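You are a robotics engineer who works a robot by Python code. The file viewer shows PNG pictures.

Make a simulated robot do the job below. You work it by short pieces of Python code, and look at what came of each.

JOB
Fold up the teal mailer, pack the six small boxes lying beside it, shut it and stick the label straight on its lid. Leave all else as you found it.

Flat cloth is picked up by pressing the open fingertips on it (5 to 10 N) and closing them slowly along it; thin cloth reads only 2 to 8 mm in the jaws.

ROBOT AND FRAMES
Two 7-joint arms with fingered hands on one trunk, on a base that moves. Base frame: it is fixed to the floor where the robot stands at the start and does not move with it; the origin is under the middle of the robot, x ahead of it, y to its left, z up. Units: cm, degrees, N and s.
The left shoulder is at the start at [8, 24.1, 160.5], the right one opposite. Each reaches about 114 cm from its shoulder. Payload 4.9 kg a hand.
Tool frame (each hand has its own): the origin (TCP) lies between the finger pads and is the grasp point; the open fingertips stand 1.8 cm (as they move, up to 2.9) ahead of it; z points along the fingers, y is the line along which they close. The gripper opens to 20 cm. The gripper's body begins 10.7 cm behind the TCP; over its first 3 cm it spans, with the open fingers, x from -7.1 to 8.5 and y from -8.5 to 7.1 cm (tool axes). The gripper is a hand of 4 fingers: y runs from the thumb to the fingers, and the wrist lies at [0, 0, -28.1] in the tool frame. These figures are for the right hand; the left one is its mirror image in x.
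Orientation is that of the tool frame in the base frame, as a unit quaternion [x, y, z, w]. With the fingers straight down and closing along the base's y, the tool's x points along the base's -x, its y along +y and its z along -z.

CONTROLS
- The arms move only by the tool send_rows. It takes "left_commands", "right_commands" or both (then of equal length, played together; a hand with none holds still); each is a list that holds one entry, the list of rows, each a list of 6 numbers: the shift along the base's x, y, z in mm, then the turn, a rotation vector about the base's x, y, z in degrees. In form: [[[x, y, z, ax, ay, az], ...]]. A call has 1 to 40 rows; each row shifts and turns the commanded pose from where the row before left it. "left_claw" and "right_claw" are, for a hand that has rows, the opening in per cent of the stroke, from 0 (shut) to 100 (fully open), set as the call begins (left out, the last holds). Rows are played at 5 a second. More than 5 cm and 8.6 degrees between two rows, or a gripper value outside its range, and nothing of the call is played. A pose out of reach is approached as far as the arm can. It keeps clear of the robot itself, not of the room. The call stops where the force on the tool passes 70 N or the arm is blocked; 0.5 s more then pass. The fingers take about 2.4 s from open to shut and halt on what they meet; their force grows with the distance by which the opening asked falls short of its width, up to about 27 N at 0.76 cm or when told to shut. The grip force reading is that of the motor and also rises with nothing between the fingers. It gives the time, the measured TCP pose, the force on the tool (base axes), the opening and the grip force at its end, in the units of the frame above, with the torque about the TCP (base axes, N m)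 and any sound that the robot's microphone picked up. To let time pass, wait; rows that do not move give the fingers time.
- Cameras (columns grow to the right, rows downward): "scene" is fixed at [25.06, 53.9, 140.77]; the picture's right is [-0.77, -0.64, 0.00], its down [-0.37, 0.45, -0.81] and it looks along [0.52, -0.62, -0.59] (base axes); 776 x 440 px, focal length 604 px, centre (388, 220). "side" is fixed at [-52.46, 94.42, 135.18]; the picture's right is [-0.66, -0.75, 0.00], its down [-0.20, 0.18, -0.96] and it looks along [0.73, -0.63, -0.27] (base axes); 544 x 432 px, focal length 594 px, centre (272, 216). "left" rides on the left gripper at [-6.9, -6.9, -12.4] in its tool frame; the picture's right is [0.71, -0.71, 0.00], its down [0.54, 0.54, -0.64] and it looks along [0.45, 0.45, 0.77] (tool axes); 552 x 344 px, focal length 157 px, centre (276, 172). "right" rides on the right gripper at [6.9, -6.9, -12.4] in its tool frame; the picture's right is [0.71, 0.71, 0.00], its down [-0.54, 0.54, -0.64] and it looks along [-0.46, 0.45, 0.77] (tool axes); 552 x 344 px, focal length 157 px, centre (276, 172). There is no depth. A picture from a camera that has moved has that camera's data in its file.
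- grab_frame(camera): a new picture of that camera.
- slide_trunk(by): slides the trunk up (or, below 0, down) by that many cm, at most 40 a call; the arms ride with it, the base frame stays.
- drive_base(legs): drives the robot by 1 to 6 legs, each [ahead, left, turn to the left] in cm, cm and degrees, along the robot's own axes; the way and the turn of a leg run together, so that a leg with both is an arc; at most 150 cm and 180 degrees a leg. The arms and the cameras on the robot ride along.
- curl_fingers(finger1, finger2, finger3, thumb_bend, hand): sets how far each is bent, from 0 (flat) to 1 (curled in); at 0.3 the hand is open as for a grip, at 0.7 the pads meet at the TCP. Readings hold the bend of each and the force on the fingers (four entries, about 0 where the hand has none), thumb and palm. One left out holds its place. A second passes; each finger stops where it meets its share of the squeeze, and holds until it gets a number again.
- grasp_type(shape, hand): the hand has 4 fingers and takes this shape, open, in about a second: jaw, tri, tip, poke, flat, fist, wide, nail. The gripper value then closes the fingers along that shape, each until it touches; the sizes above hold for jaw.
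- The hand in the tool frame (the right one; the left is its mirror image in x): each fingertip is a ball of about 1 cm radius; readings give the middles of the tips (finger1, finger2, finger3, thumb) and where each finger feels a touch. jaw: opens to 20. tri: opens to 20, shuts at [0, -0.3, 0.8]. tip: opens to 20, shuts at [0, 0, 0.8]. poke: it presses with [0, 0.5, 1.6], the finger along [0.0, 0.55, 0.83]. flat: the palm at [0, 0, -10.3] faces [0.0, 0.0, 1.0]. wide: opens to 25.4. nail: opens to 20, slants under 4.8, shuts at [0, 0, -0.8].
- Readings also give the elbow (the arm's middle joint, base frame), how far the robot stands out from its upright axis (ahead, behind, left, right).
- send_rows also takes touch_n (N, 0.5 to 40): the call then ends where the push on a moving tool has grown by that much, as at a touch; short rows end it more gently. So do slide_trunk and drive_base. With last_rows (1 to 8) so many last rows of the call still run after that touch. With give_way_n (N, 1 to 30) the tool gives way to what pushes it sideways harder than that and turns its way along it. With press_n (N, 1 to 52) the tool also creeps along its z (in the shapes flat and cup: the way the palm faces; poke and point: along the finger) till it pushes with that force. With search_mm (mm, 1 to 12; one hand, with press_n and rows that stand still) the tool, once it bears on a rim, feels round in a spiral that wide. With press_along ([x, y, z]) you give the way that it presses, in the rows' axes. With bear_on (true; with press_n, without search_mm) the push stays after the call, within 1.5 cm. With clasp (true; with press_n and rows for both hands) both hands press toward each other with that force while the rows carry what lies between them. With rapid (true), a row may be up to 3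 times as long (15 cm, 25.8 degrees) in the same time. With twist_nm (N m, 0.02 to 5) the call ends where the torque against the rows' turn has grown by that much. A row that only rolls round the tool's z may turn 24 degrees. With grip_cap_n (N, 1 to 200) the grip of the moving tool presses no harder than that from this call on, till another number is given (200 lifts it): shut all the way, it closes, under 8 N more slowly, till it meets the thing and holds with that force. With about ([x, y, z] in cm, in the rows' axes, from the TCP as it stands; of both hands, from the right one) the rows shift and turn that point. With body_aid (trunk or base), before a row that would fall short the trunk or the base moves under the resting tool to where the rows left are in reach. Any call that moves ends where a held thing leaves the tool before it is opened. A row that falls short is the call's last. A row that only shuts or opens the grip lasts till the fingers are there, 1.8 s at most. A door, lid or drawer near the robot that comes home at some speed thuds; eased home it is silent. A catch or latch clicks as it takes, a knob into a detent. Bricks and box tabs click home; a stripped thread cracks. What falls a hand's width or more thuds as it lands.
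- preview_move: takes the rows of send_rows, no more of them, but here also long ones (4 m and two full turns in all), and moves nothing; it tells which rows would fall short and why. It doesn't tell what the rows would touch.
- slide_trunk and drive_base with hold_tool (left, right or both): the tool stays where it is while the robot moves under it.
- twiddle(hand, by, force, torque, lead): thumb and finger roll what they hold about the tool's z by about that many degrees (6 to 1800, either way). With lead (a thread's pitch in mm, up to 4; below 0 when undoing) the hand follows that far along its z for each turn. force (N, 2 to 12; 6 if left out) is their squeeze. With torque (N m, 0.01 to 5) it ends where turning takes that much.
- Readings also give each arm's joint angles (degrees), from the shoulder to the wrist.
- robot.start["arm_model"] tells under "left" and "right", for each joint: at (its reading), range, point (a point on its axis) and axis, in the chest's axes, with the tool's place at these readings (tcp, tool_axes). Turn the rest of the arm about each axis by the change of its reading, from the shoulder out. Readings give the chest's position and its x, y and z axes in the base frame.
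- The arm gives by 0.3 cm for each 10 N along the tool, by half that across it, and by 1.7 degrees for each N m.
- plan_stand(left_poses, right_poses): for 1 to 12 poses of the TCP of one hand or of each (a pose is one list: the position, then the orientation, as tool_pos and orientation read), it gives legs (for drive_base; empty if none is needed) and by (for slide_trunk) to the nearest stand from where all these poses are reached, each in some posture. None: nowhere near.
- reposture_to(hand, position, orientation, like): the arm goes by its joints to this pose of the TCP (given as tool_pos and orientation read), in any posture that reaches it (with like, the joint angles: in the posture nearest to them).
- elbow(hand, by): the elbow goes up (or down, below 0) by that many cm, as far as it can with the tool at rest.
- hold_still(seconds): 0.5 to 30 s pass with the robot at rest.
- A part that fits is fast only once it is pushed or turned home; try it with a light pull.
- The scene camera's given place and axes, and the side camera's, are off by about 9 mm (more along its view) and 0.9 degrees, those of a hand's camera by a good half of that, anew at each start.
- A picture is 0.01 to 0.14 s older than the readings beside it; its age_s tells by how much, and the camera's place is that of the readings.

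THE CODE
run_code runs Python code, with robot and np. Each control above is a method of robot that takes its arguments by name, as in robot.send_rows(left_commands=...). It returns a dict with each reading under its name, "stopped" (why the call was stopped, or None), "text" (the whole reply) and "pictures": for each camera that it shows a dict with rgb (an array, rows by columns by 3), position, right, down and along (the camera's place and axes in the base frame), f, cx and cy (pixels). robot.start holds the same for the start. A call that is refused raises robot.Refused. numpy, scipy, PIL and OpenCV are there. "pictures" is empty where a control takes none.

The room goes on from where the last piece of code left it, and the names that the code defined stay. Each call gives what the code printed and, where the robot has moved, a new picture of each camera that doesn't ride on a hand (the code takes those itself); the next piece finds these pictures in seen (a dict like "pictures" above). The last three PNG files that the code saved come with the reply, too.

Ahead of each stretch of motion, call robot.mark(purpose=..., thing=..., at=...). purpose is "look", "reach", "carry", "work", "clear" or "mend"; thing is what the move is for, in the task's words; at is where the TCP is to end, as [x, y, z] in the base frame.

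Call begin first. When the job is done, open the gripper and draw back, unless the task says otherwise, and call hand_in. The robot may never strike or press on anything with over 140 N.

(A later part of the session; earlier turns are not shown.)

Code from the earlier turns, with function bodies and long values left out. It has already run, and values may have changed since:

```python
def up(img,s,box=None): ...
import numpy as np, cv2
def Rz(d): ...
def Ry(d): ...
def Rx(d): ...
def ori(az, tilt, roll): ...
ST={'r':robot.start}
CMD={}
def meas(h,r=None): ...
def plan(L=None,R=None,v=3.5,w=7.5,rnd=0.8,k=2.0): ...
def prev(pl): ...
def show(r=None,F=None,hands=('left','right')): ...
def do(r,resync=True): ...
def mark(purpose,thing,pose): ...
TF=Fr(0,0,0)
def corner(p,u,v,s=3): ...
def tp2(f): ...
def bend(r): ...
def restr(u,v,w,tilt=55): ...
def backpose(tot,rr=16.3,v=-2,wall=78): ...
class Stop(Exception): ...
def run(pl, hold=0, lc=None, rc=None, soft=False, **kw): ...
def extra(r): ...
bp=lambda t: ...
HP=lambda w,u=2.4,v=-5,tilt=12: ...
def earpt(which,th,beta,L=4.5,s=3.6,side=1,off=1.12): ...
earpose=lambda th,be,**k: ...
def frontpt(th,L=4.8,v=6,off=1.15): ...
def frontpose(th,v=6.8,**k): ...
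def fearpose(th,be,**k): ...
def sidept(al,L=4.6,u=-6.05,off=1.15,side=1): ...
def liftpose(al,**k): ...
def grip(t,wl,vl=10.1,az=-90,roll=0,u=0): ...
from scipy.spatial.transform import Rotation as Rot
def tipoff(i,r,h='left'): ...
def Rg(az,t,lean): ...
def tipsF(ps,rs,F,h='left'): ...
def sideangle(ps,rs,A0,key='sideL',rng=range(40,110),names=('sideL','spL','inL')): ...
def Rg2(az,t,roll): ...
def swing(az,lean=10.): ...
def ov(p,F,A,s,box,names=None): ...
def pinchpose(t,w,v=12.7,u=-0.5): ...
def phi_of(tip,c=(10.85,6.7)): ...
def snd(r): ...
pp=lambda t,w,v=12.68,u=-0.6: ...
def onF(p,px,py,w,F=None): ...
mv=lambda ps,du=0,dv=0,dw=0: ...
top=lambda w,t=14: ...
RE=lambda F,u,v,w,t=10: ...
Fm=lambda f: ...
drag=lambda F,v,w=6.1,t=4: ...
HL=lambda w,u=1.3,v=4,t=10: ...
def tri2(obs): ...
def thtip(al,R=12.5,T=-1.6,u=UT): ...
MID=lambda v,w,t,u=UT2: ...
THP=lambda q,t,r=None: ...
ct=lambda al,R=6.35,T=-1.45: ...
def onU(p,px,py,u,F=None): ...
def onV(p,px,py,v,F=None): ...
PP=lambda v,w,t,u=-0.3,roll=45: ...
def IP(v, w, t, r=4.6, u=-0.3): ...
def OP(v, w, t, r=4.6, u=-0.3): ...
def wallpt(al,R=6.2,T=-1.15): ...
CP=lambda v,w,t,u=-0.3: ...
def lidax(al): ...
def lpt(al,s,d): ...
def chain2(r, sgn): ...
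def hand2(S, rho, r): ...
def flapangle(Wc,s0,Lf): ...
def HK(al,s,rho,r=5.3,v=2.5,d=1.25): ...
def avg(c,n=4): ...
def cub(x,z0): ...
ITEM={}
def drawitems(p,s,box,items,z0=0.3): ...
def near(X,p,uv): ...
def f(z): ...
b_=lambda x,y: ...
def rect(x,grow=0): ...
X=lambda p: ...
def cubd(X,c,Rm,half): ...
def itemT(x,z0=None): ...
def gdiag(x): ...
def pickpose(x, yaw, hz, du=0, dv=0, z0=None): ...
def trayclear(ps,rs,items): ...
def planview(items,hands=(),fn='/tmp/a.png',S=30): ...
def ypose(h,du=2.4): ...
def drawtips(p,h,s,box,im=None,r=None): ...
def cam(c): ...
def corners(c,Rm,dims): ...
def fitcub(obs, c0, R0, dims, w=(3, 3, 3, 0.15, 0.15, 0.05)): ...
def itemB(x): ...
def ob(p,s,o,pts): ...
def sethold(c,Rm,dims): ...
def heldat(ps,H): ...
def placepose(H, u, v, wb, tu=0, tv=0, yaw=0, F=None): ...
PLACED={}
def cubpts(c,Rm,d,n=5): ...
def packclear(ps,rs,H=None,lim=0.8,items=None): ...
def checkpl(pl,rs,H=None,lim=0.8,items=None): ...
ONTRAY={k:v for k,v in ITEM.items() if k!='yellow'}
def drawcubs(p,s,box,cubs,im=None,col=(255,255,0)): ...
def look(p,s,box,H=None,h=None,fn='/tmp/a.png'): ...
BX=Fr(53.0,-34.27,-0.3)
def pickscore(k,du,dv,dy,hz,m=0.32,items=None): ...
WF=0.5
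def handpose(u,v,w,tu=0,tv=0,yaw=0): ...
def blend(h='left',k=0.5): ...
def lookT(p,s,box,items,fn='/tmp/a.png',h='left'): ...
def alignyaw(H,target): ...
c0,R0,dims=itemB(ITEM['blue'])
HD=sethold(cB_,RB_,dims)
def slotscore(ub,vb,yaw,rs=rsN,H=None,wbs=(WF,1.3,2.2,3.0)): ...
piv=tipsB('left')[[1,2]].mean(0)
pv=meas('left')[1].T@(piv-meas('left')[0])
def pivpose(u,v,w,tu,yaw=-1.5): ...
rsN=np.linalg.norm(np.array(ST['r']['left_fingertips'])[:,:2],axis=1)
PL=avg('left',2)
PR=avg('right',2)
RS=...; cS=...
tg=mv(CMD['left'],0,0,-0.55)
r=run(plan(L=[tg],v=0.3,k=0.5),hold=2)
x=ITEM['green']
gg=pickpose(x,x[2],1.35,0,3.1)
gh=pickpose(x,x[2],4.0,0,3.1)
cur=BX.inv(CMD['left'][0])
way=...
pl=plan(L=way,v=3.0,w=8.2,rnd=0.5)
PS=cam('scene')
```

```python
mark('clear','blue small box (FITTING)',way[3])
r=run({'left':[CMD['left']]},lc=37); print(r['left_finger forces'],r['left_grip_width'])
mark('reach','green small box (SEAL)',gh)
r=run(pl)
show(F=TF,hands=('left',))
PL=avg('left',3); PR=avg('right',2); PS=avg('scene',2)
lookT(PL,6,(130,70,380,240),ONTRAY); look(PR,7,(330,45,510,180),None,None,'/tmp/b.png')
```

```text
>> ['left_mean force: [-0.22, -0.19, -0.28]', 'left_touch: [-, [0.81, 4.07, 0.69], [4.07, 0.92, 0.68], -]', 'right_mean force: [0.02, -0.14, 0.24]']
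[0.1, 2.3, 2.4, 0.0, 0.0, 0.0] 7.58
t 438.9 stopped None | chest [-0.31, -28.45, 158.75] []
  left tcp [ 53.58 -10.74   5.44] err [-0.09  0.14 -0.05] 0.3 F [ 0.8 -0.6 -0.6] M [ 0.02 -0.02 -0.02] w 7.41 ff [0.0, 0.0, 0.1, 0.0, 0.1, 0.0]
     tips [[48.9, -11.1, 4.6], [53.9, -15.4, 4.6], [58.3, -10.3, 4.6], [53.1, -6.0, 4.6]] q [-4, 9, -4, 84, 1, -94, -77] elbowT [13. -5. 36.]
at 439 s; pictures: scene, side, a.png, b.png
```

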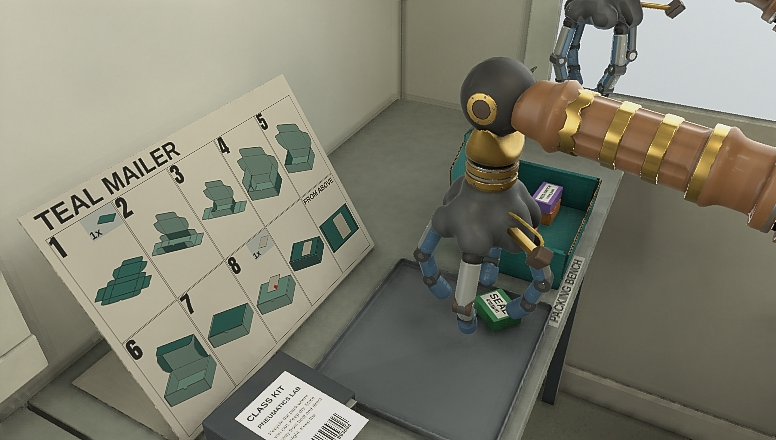

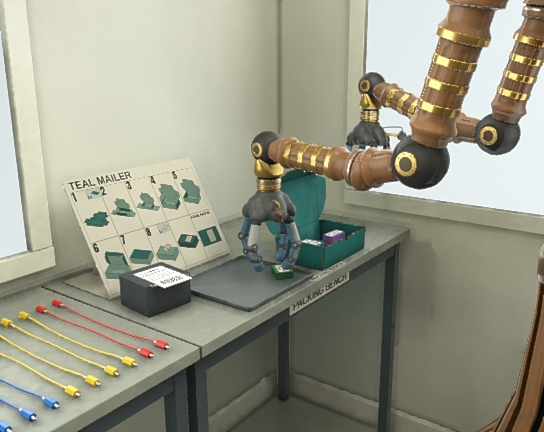

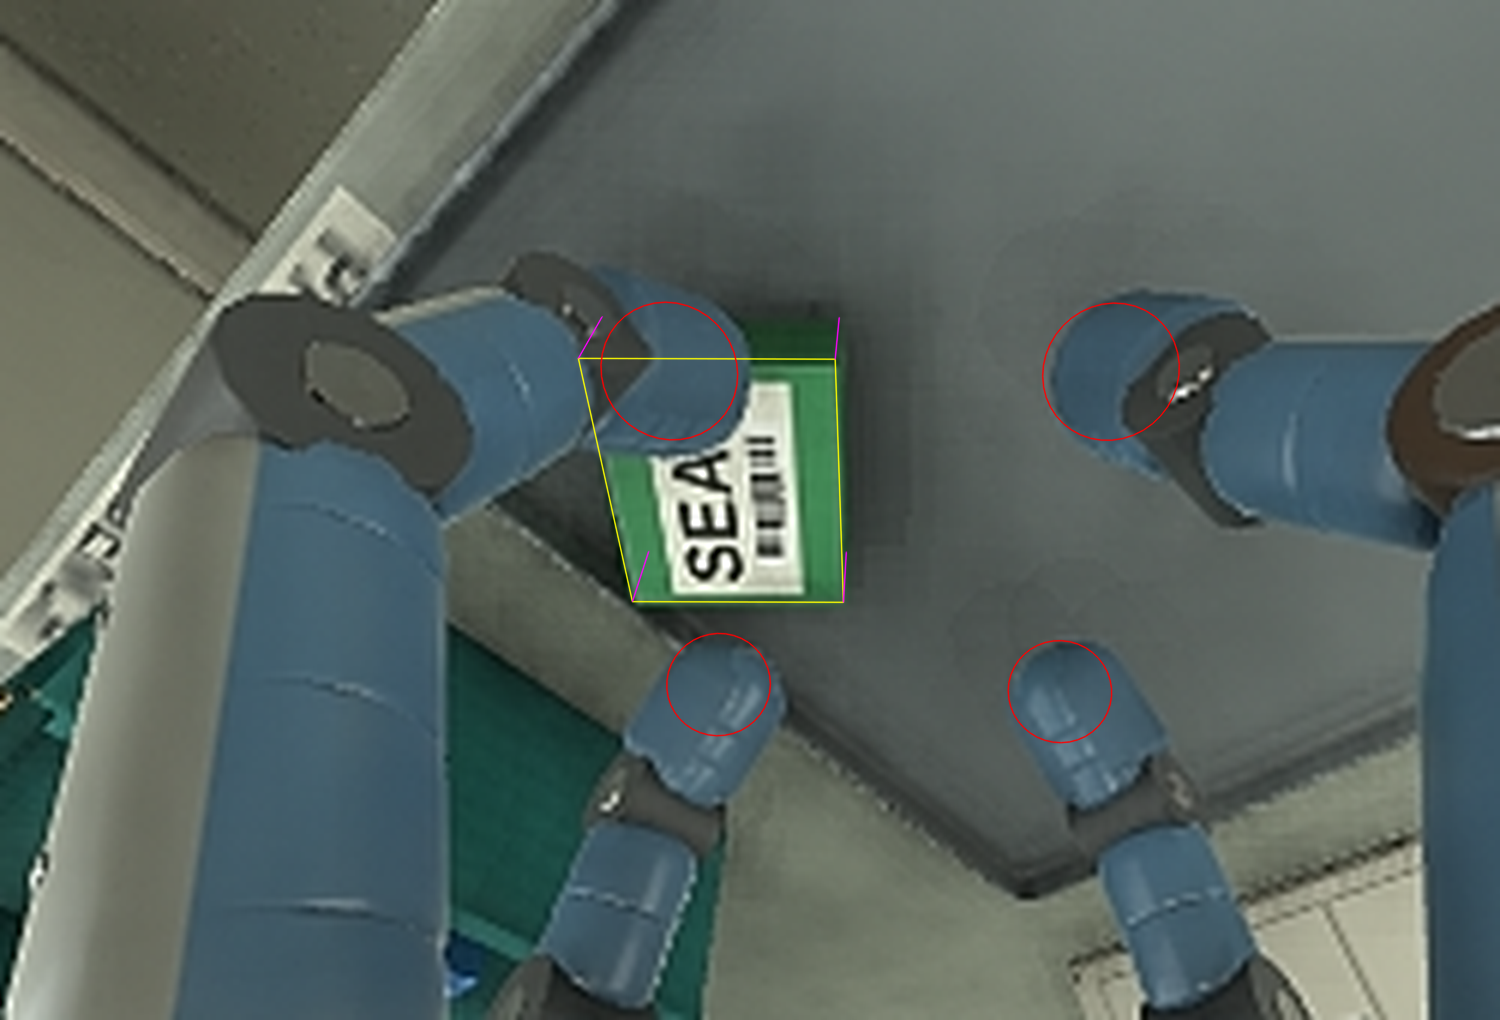

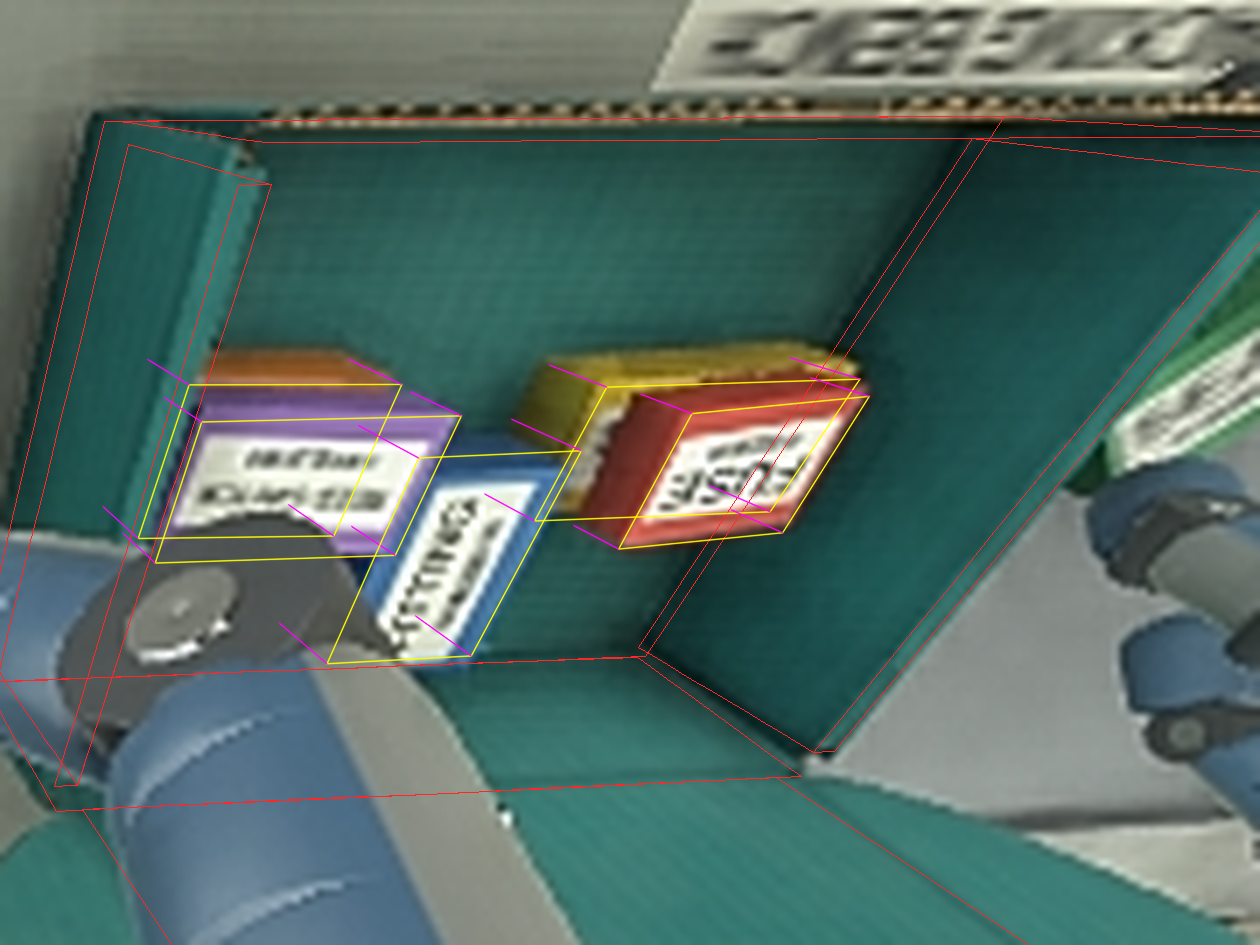

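```python
print([np.round(onF(PL,130+x_/6,70+y_/6,1.35,TF),2) for x_,y_ in ((500,497),(900,808),(1025,895),(600,5),(395,250))])
PLACED['blue']=(BX.p([2.95,0.1,WF+1.31]),BX.R@Rz(1),np.array(ITEM['blue'][3:6]))
blend('left',0.7)
x=ITEM['green']
gg=pickpose(x,x[2],1.38,-0.05,3.3)
print(trayclear(gg,5.75,ONTRAY),packclear(gg,5.75,None,2.5))
mark('reach','green small box (SEAL)',gg)
r=run(plan(L=[mv(gg,0,0,1.9),gg],v=0.7,w=3,k=1),lc=47.5,touch_n=4)
show(F=TF,hands=('left',))
if abs(TF.inv(meas('left')[0])[2]-TF.inv(gg[0])[2])<0.2:
    r=run({'left':[CMD['left']]},hold=2,lc=15)
    show(F=TF,hands=('left',))
PL=avg('left',2); PS=avg('scene',2)
lookT(PL,7,(160,80,360,230),ONTRAY); lookT(PS,9,(420,260,560,370),ONTRAY,'/tmp/b.png')
```

```text
[array([ 49.21, -17.55,   1.35]), array([ 62.4 , -17.63,   1.35]), array([ 68.11, -17.35,   1.35]), array([44.99, -9.15,  1.35]), array([ 45.03, -14.69,   1.35])]
{'green': (0.29, 'f2tip'), 'rim': (0.22, 'f2tip')} {}
t 440.5 stopped None | chest [-0.31, -28.46, 158.75] []
  left tcp [ 53.79 -10.67   2.9 ] err [0.03 0.03 0.03] 0.4 F [ 0.  -0.4 -0.6] M [ 0.    0.   -0.02] w 9.47 ff [0.0, 0.0, 0.0, 0.1, 0.1, 0.0]
     tips [[48.1, -11.1, 2.1], [54.3, -16.3, 2.1], [59.4, -10.2, 2.1], [53.3, -4.9, 2.0]] q [-4, 9, -4, 80, 1, -90, -77] elbowT [12. -5. 35.]
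  >> ['left_mean force: [0.1, -0.05, -0.01]', 'left_touch: [[-3.48, -0.5, 0.53], [0.38, 3.19, 0.39], [0.85, 0.13, 0.59], [-0.38, -0.93, -0.06]]', 'right_mean force: [-0.03, 0.05, -0.01]']
t 442.6 stopped None | chest [-0.31, -28.46, 158.75] [('left_touch', [[-3.48, -0.5, 0.53], [0.38, 3.19, 0.39], [0.85, 0.13, 0.59], [-0.38, -0.93, -0.06]])]
  left tcp [ 53.78 -10.66   2.9 ] err [0.02 0.03 0.03] 0.4 F [ 0.2 -0.6 -0.3] M [-0.03 -0.03  0.01] w 5.19 ff [20.6, 18.9, 10.5, 0.1, 6.2, 0.0]
     tips [[49.7, -10.0, 2.4], [55.0, -14.2, 2.5], [55.0, -10.3, 3.1], [53.6, -9.1, 3.0]] q [-4, 9, -4, 80, 1, -90, -77] elbowT [12. -5. 35.]
at 443 s; pictures: scene, side, a.png, b.png
```

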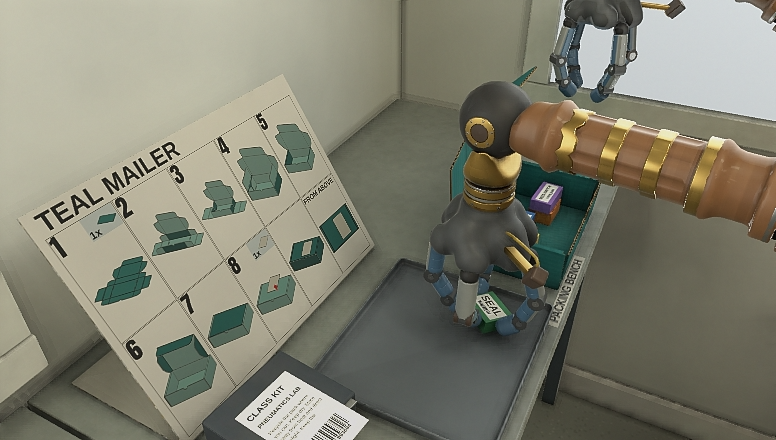

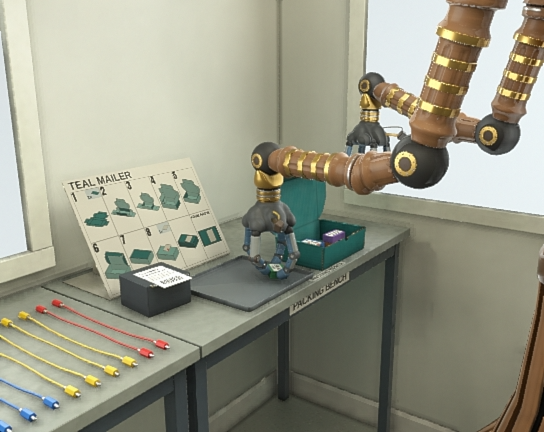

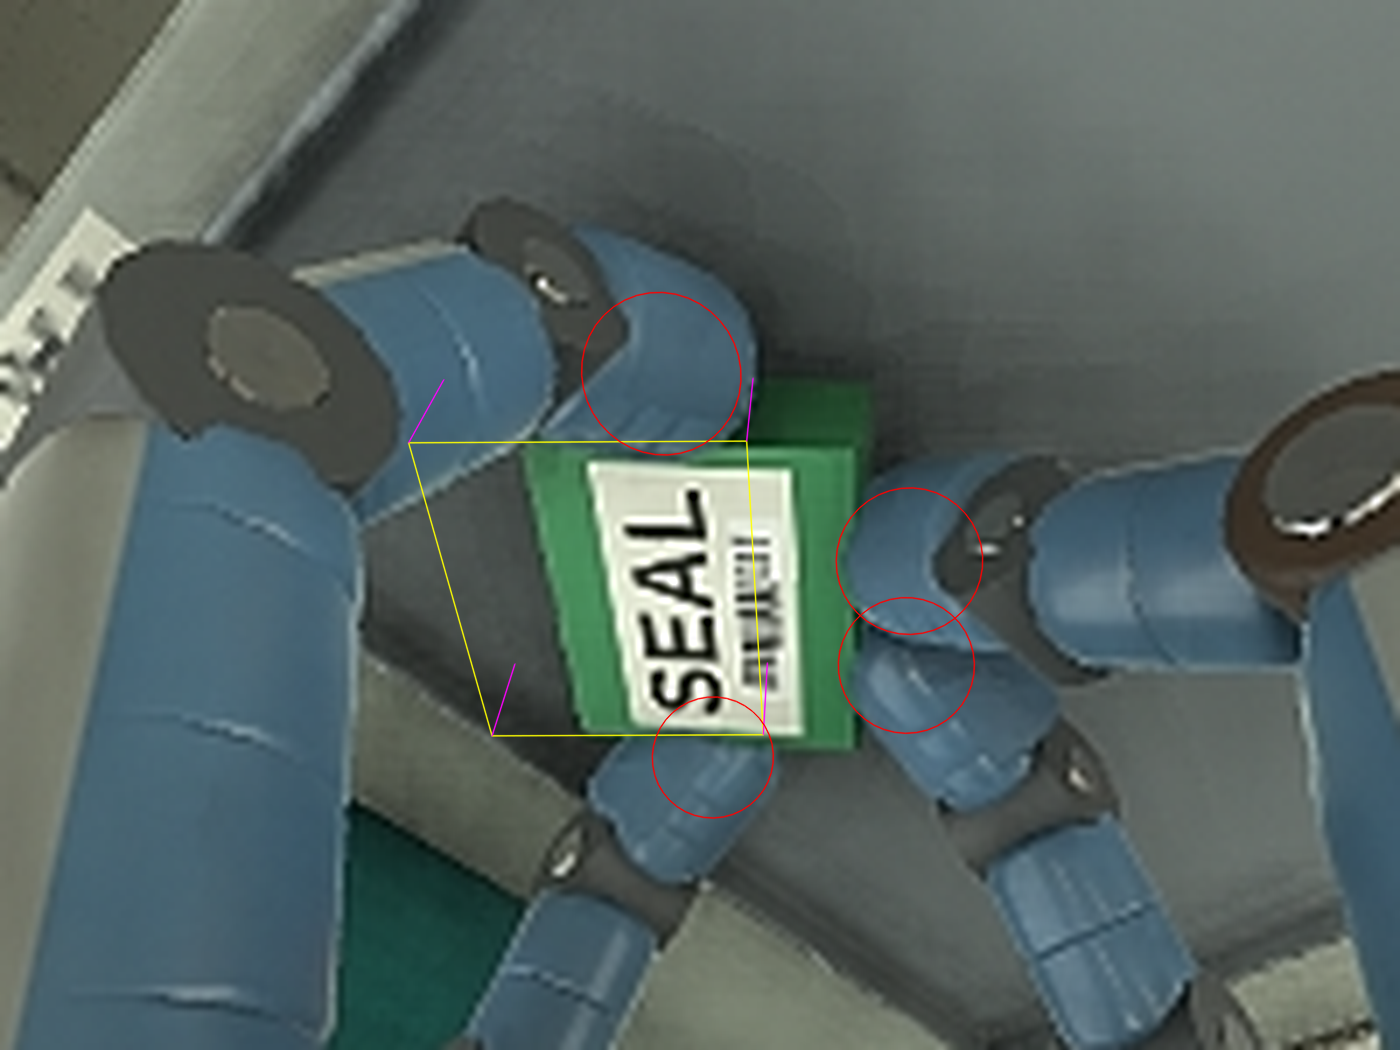

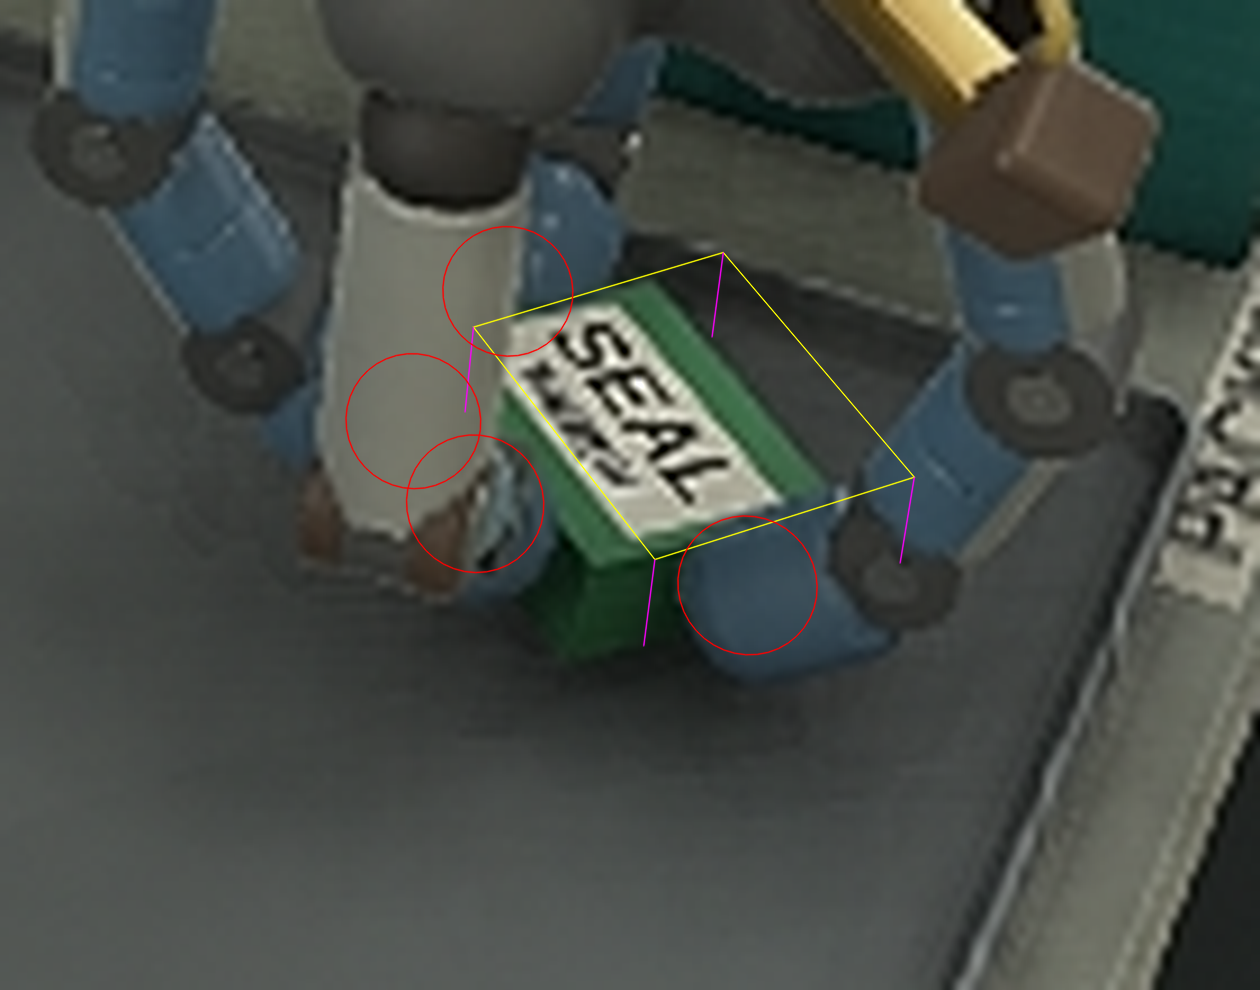

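```python
c0,R0,dims=itemB(ITEM['green'])
cG,RG=fitcub(ob(PS,9,(420,260),[(649,280),(591,563),(567,660)])+ob(PL,7,(160,80),[(523,443),(856,449),(853,749),(585,730),(872,381)]),c0+TF.R@[1.0,1.15,0.5],TF.R@Rz(-41)@Rx(8),dims,w=(2,2,2,0.05,0.05,0.05))
print(TF.inv(cG).round(2),Rot.from_matrix(TF.R.T@RG).as_euler('ZYX',degrees=True).round(1))
HD=sethold(cG,RG,dims); ONTRAY.pop('green',None)
e=Rot.from_matrix(BX.R.T@heldat(placepose(HD,0,0,1,0,0,90),HD)[1]).as_euler('ZYX',degrees=True); print(e.round(1))
yw=90+(90-e[0])
topB=WF+2.63
end=placepose(HD,1.8,0.35,topB+0.8,1.5,0,yw)
rsN=np.linalg.norm(np.array(ST['r']['left_fingertips'])[:,:2],axis=1); print(rsN)
way=[mv(CMD['left'],0,0.3,2.8),handpose(-2.0,22,9.6,0,0,-18),handpose(-3.8,15,11.0,3,0,15),handpose(-3.9,7,11.0,6,0,55),handpose(-3.3,1.2,10.4,8,0,yw-4),placepose(HD,0.6,0.35,5.6,6,0,yw),end]
pl=plan(L=way,v=3.2,w=8.2,rnd=0.6)
print(BX.inv(end[0]).round(2),packclear(mv(end,0,0,-0.8),5.6,None,1.0),packclear(mv(end,0,0,-0.8),rsN,HD,1.0))
checkpl(pl,rsN,HD,1.0); prev(pl)
```

```text
fitcub shift [-0.22  0.19 -0.09 -0.9   1.91  2.06] rms 0.57 [(1, -1, 1), (-1, 1, 1), (-1, 1, -1), (-1, -1, 1), (-1, 1, 1), (1, 1, 1), (1, -1, 1), (-1, 1, -1)]
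[ 52.5  -11.87   1.99] [-39.    1.3   6.3]
[91.1  1.6  6.5]
[4.17163038 3.7811374  1.31594073 1.53052279]
[0.04 0.59 5.95] {'lid': (0.7, 'f2mid'), 'blue': (0.89, 'f1tip')} {'red': (0.17, 'f2tip'), 'purple': (0.45, 'f1tip'), 'blue': (0.34, 'f1tip'), 'box-yellow': 0.78, 'box-red': 0.64, 'box-purple': 0.53, 'box-blue': 0.04}
18 [-0.8  0.6  6.9] {'tuck': (1.0, 'body'), 'purple': (0.75, 'f1tip'), 'box-purple': 0.77}
19 [0.  0.6 6. ] {'tuck': (0.6, 'body'), 'red': (0.55, 'f2tip'), 'purple': (0.54, 'f1tip'), 'box-red': 0.66, 'box-purple': 0.53, 'box-blue': 0.84}
preview 20 rows: every row is in reach
left fingertips at the last pose, as now bent (base frame): [[61.6, -25.0, 85.4], [60.2, -18.4, 85.5], [57.6, -21.4, 86.0], [58.0, -23.2, 85.9]]
at 443 s; pictures: scene, side
```

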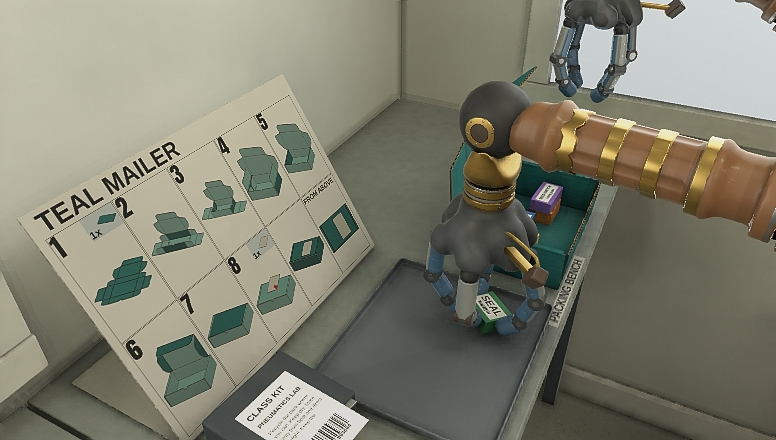

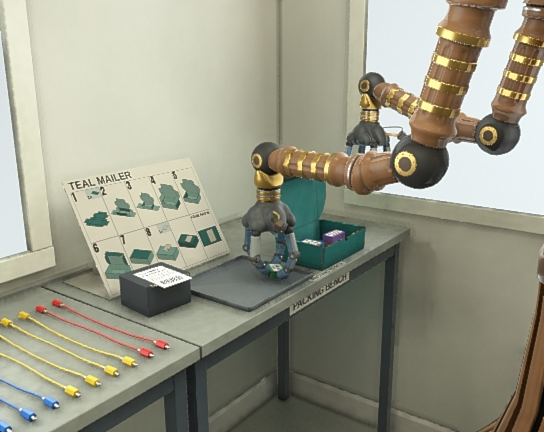

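```python
ft=np.array(ST['r']['left_fingertips'])
end=placepose(HD,2.55,0.3,topB+0.8,6,0,yw)
fin=mv(end,0,0,-0.8)
print(BX.inv(end[0]).round(2),BX.inv(ft@fin[1].T+fin[0]).round(2),packclear(mv(fin,-0.5,0,0),5.7,None,1.0))
way=[mv(CMD['left'],0,0.3,2.8),handpose(-2.0,22,9.6,0,0,-18),handpose(-3.8,15,11.0,3,0,15),handpose(-3.9,7,11.0,6,0,55),handpose(-3.2,1.2,10.4,9,0,yw-4),placepose(HD,1.2,0.3,5.8,9,0,yw),end]
pl=plan(L=way,v=3.2,w=8.2,rnd=0.6)
checkpl(pl,rsN,HD,1.0)
mark('carry','green small box (SEAL)',fin)
r=run(pl)
show(F=BX,hands=('left',))
PL=avg('left',2); PR=avg('right',2); PS=cam('scene')
look(PL,5,(130,60,410,260),HD,'left'); look(PR,7,(330,45,510,180),HD,None,'/tmp/b.png'); look(PS,8,(470,140,620,260),HD,'left','/tmp/c.png')
```

```text
[0.72 0.54 5.64] [[ 2.85 -3.08  4.55]
 [ 2.77  3.73  4.67]
 [-0.37  1.29  4.92]
 [-0.36 -0.55  4.86]] {'lid': (0.9, 'f2mid'), 'front': (0.9, 'thmid'), 'red': (0.91, 'f3tip'), 'orange': (0.92, 'thtip'), 'purple': (0.89, 'thtip'), 'blue': (0.99, 'f1tip')}
18 [-0.   0.5  6.6] {'box-purple': 0.62}
19 [0.7 0.5 5.6] {'tuck': (0.9, 'body'), 'purple': (0.87, 'thdist'), 'blue': (0.63, 'f3tip'), 'box-red': 0.75, 'box-purple': 0.48, 'box-blue': 0.84}
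  >> ['left_touch: [[-3.46, -0.57, 0.54], [0.4, 3.18, 0.4], [0.83, 0.22, 0.58], [-0.26, -0.87, -0.12]]']
t 447.1 stopped None | chest [-0.25, -28.71, 158.73] [('left_touch', [[-3.46, -0.57, 0.54], [0.4, 3.18, 0.4], [0.83, 0.22, 0.58], [-0.26, -0.87, -0.12]])]
  left tcp [0.81 0.34 5.64] err [ 0.09 -0.19 -0.  ] 0.4 F [-0.8 -0.3 -0.4] M [-0.   -0.02  0.02] w 5.13 ff [21.1, 21.7, 12.2, 0.1, 4.9, 0.0]
     tips [[2.9, -3.3, 5.3], [3.0, 3.5, 5.4], [-0.3, 1.1, 5.7], [-0.3, -0.7, 5.7]] q [-26, 16, -7, 75, -1, -86, 76] elbowT [ 16. -11.  37.]
at 447 s; pictures: scene, side, a.png, b.png, c.png
```

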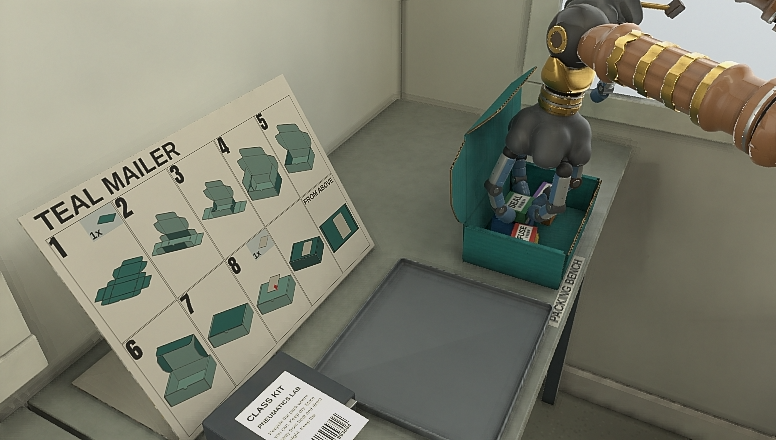

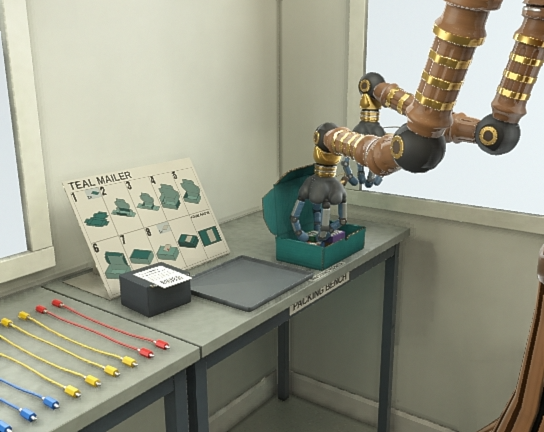

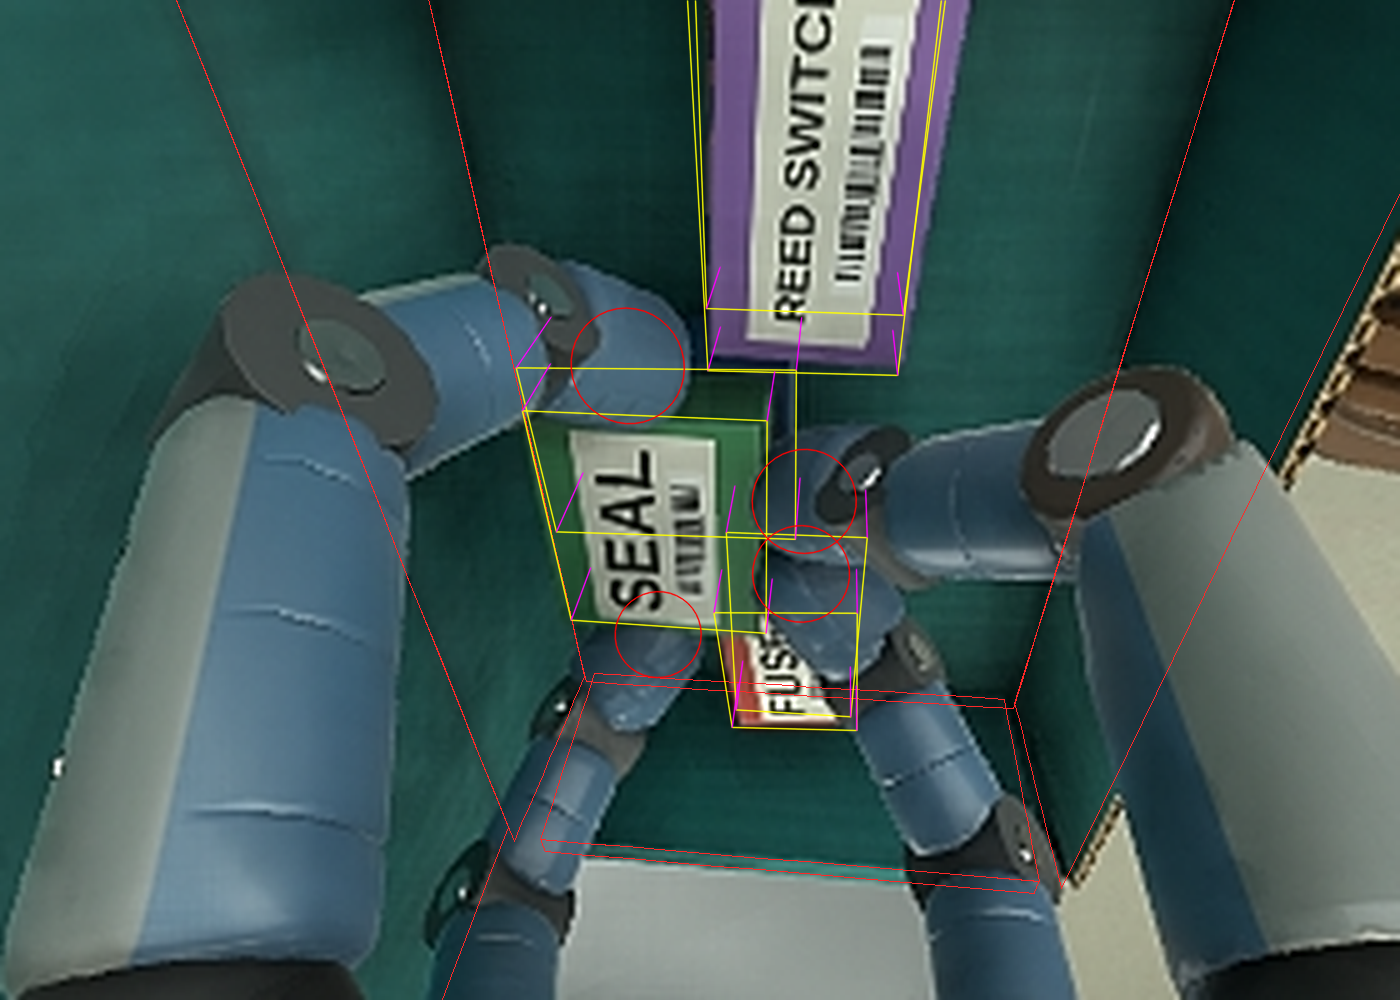

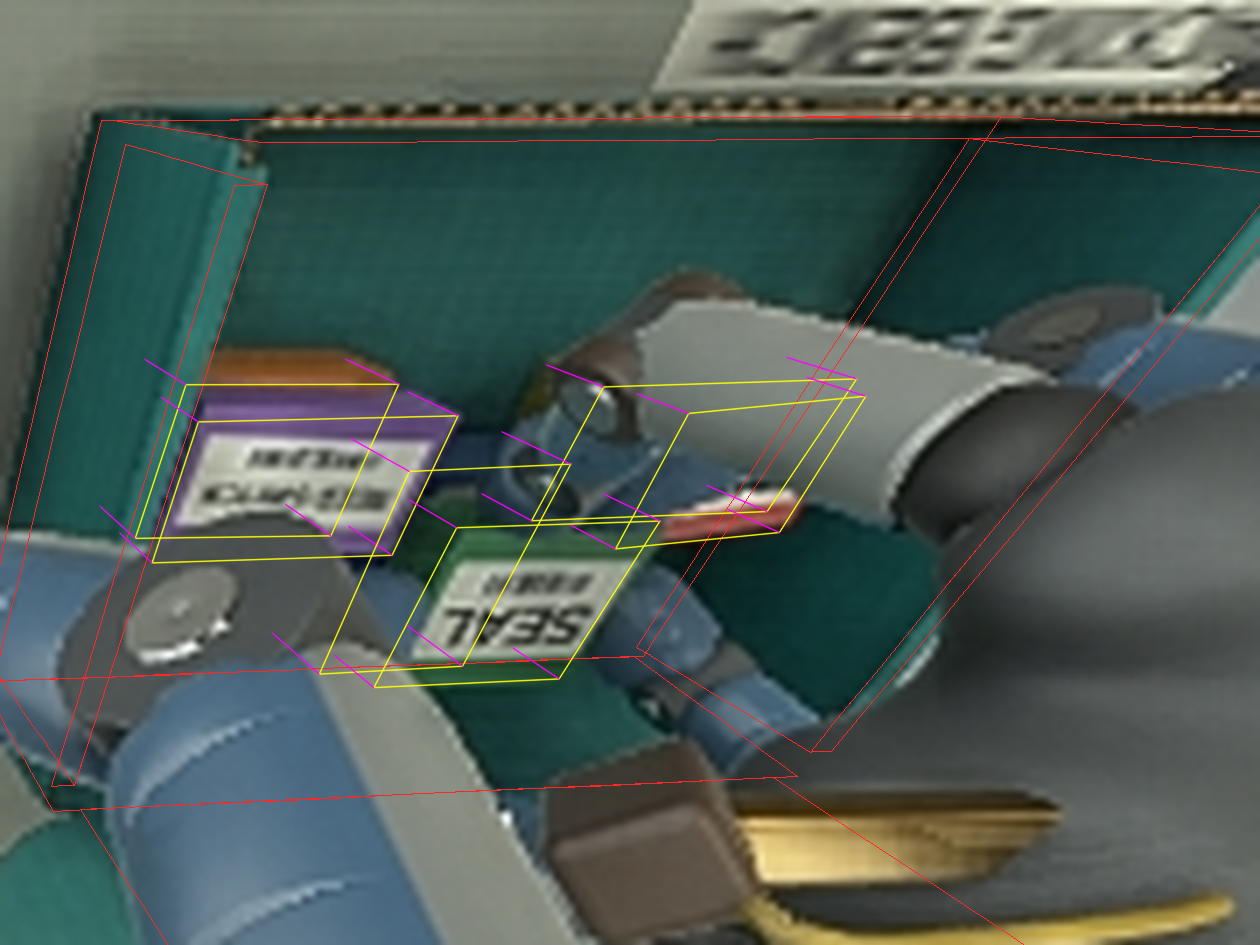

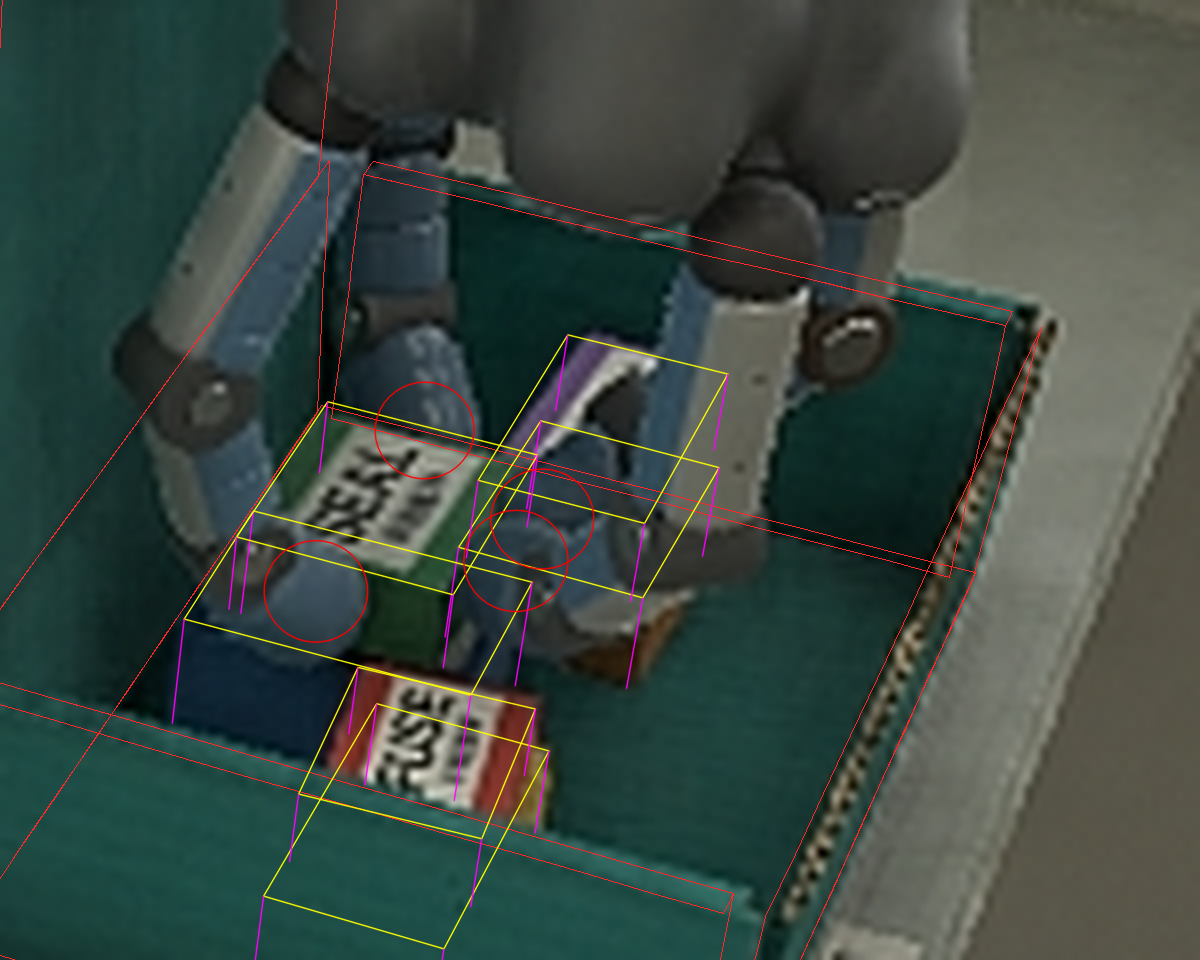

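```python
tg=mv(CMD['left'],-0.1,0.1,-0.95)
r=run(plan(L=[tg],v=0.35,k=0.5),hold=2,touch_n=6)
show(F=BX,hands=('left',))
c_,R_=heldat(meas('left'),HD); print('box centre',BX.inv(c_).round(2))
print(bend(5.9),bend(1.4),[k for k in r if 'bend' in k or 'curl' in k],[r[k] for k in r if 'bend' in k])
```

```text
>> ['left_mean force: [-0.93, -0.5, 5.81]', 'left_touch: [[-3.5, -0.43, 0.6], [0.44, 3.23, 0.44], [0.77, 0.14, 0.6], [-0.27, -0.89, -0.12]]', 'right_mean force: [0.17, 0.13, -0.16]']
t 448.2 stopped None | chest [-0.44, -28.79, 158.83] [('left_touch', [[-3.5, -0.43, 0.6], [0.44, 3.23, 0.44], [0.77, 0.14, 0.6], [-0.27, -0.89, -0.12]])]
  left tcp [0.68 0.62 4.79] err [ 0.06 -0.02  0.1 ] 0.4 F [-1.   0.   5.9] M [-0.1  -0.05  0.03] w 5.11 ff [22.2, 21.9, 13.6, 0.1, 4.8, 0.0]
     tips [[2.8, -3.0, 4.5], [2.9, 3.7, 4.5], [-0.4, 1.4, 4.9], [-0.4, -0.5, 4.8]] q [-26, 16, -7, 74, -1, -85, 76] elbowT [ 16. -11.  37.]
box centre [2.51 0.37 4.07]
0.504 0.6839999999999999 ['left_bend', 'right_bend'] [[0.59, 0.6, 0.72, 0.63], [0.61, 0.61, 0.61, 0.61]]
at 448 s; pictures: scene, side
```

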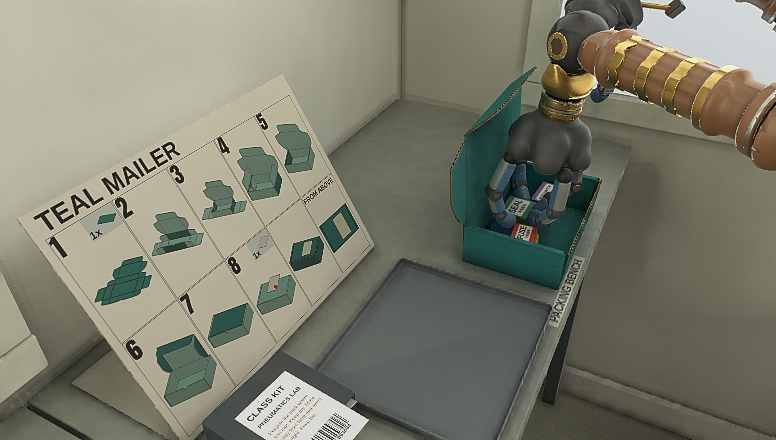

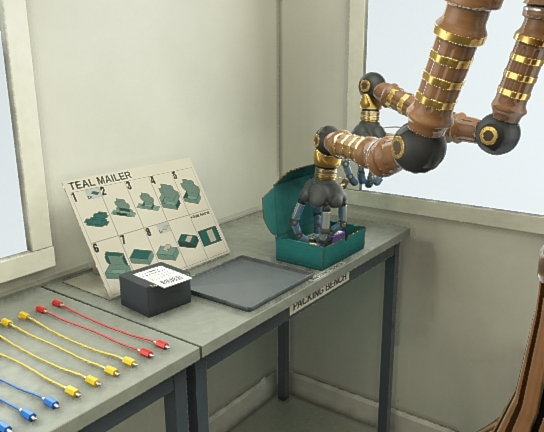

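```python
mark('clear','green small box (SEAL)',handpose(-3,2,10.5))
r=do(robot.curl_fingers(finger1=0.505,finger2=0.505,finger3=0.67,hand='left'),resync=False)
show(F=BX,hands=('left',)); print(r['left_bend'])
PL=avg('left',2); PR=avg('right',2); PS=cam('scene')
look(PL,5,(130,60,410,260),HD,'left'); look(PS,8,(470,140,620,260),HD,'left','/tmp/c.png')
```

```text
>> ['left_mean force: [-0.49, -0.31, 1.71]', 'right_mean force: [-0.12, -0.05, 0.0]']
t 449.5 stopped None | chest [-0.39, -28.69, 158.78] []
  left tcp [0.68 0.67 4.72] err [0.06 0.03 0.03] 0.3 F [-0.5 -0.4 -0.6] M [-0.03  0.02  0.01] w 4.65 ff [0.1, 0.0, 0.1, 0.0, 0.1, 0.1]
     tips [[4.7, -3.8, 4.3], [4.9, 5.1, 4.4], [-0.7, 2.0, 4.1], [-0.4, -0.4, 4.7]] q [-26, 16, -7, 74, -1, -85, 76] elbowT [ 16. -11.  37.]
[0.5, 0.5, 0.68, 0.63]
at 449 s; pictures: scene, side, a.png, c.png
```

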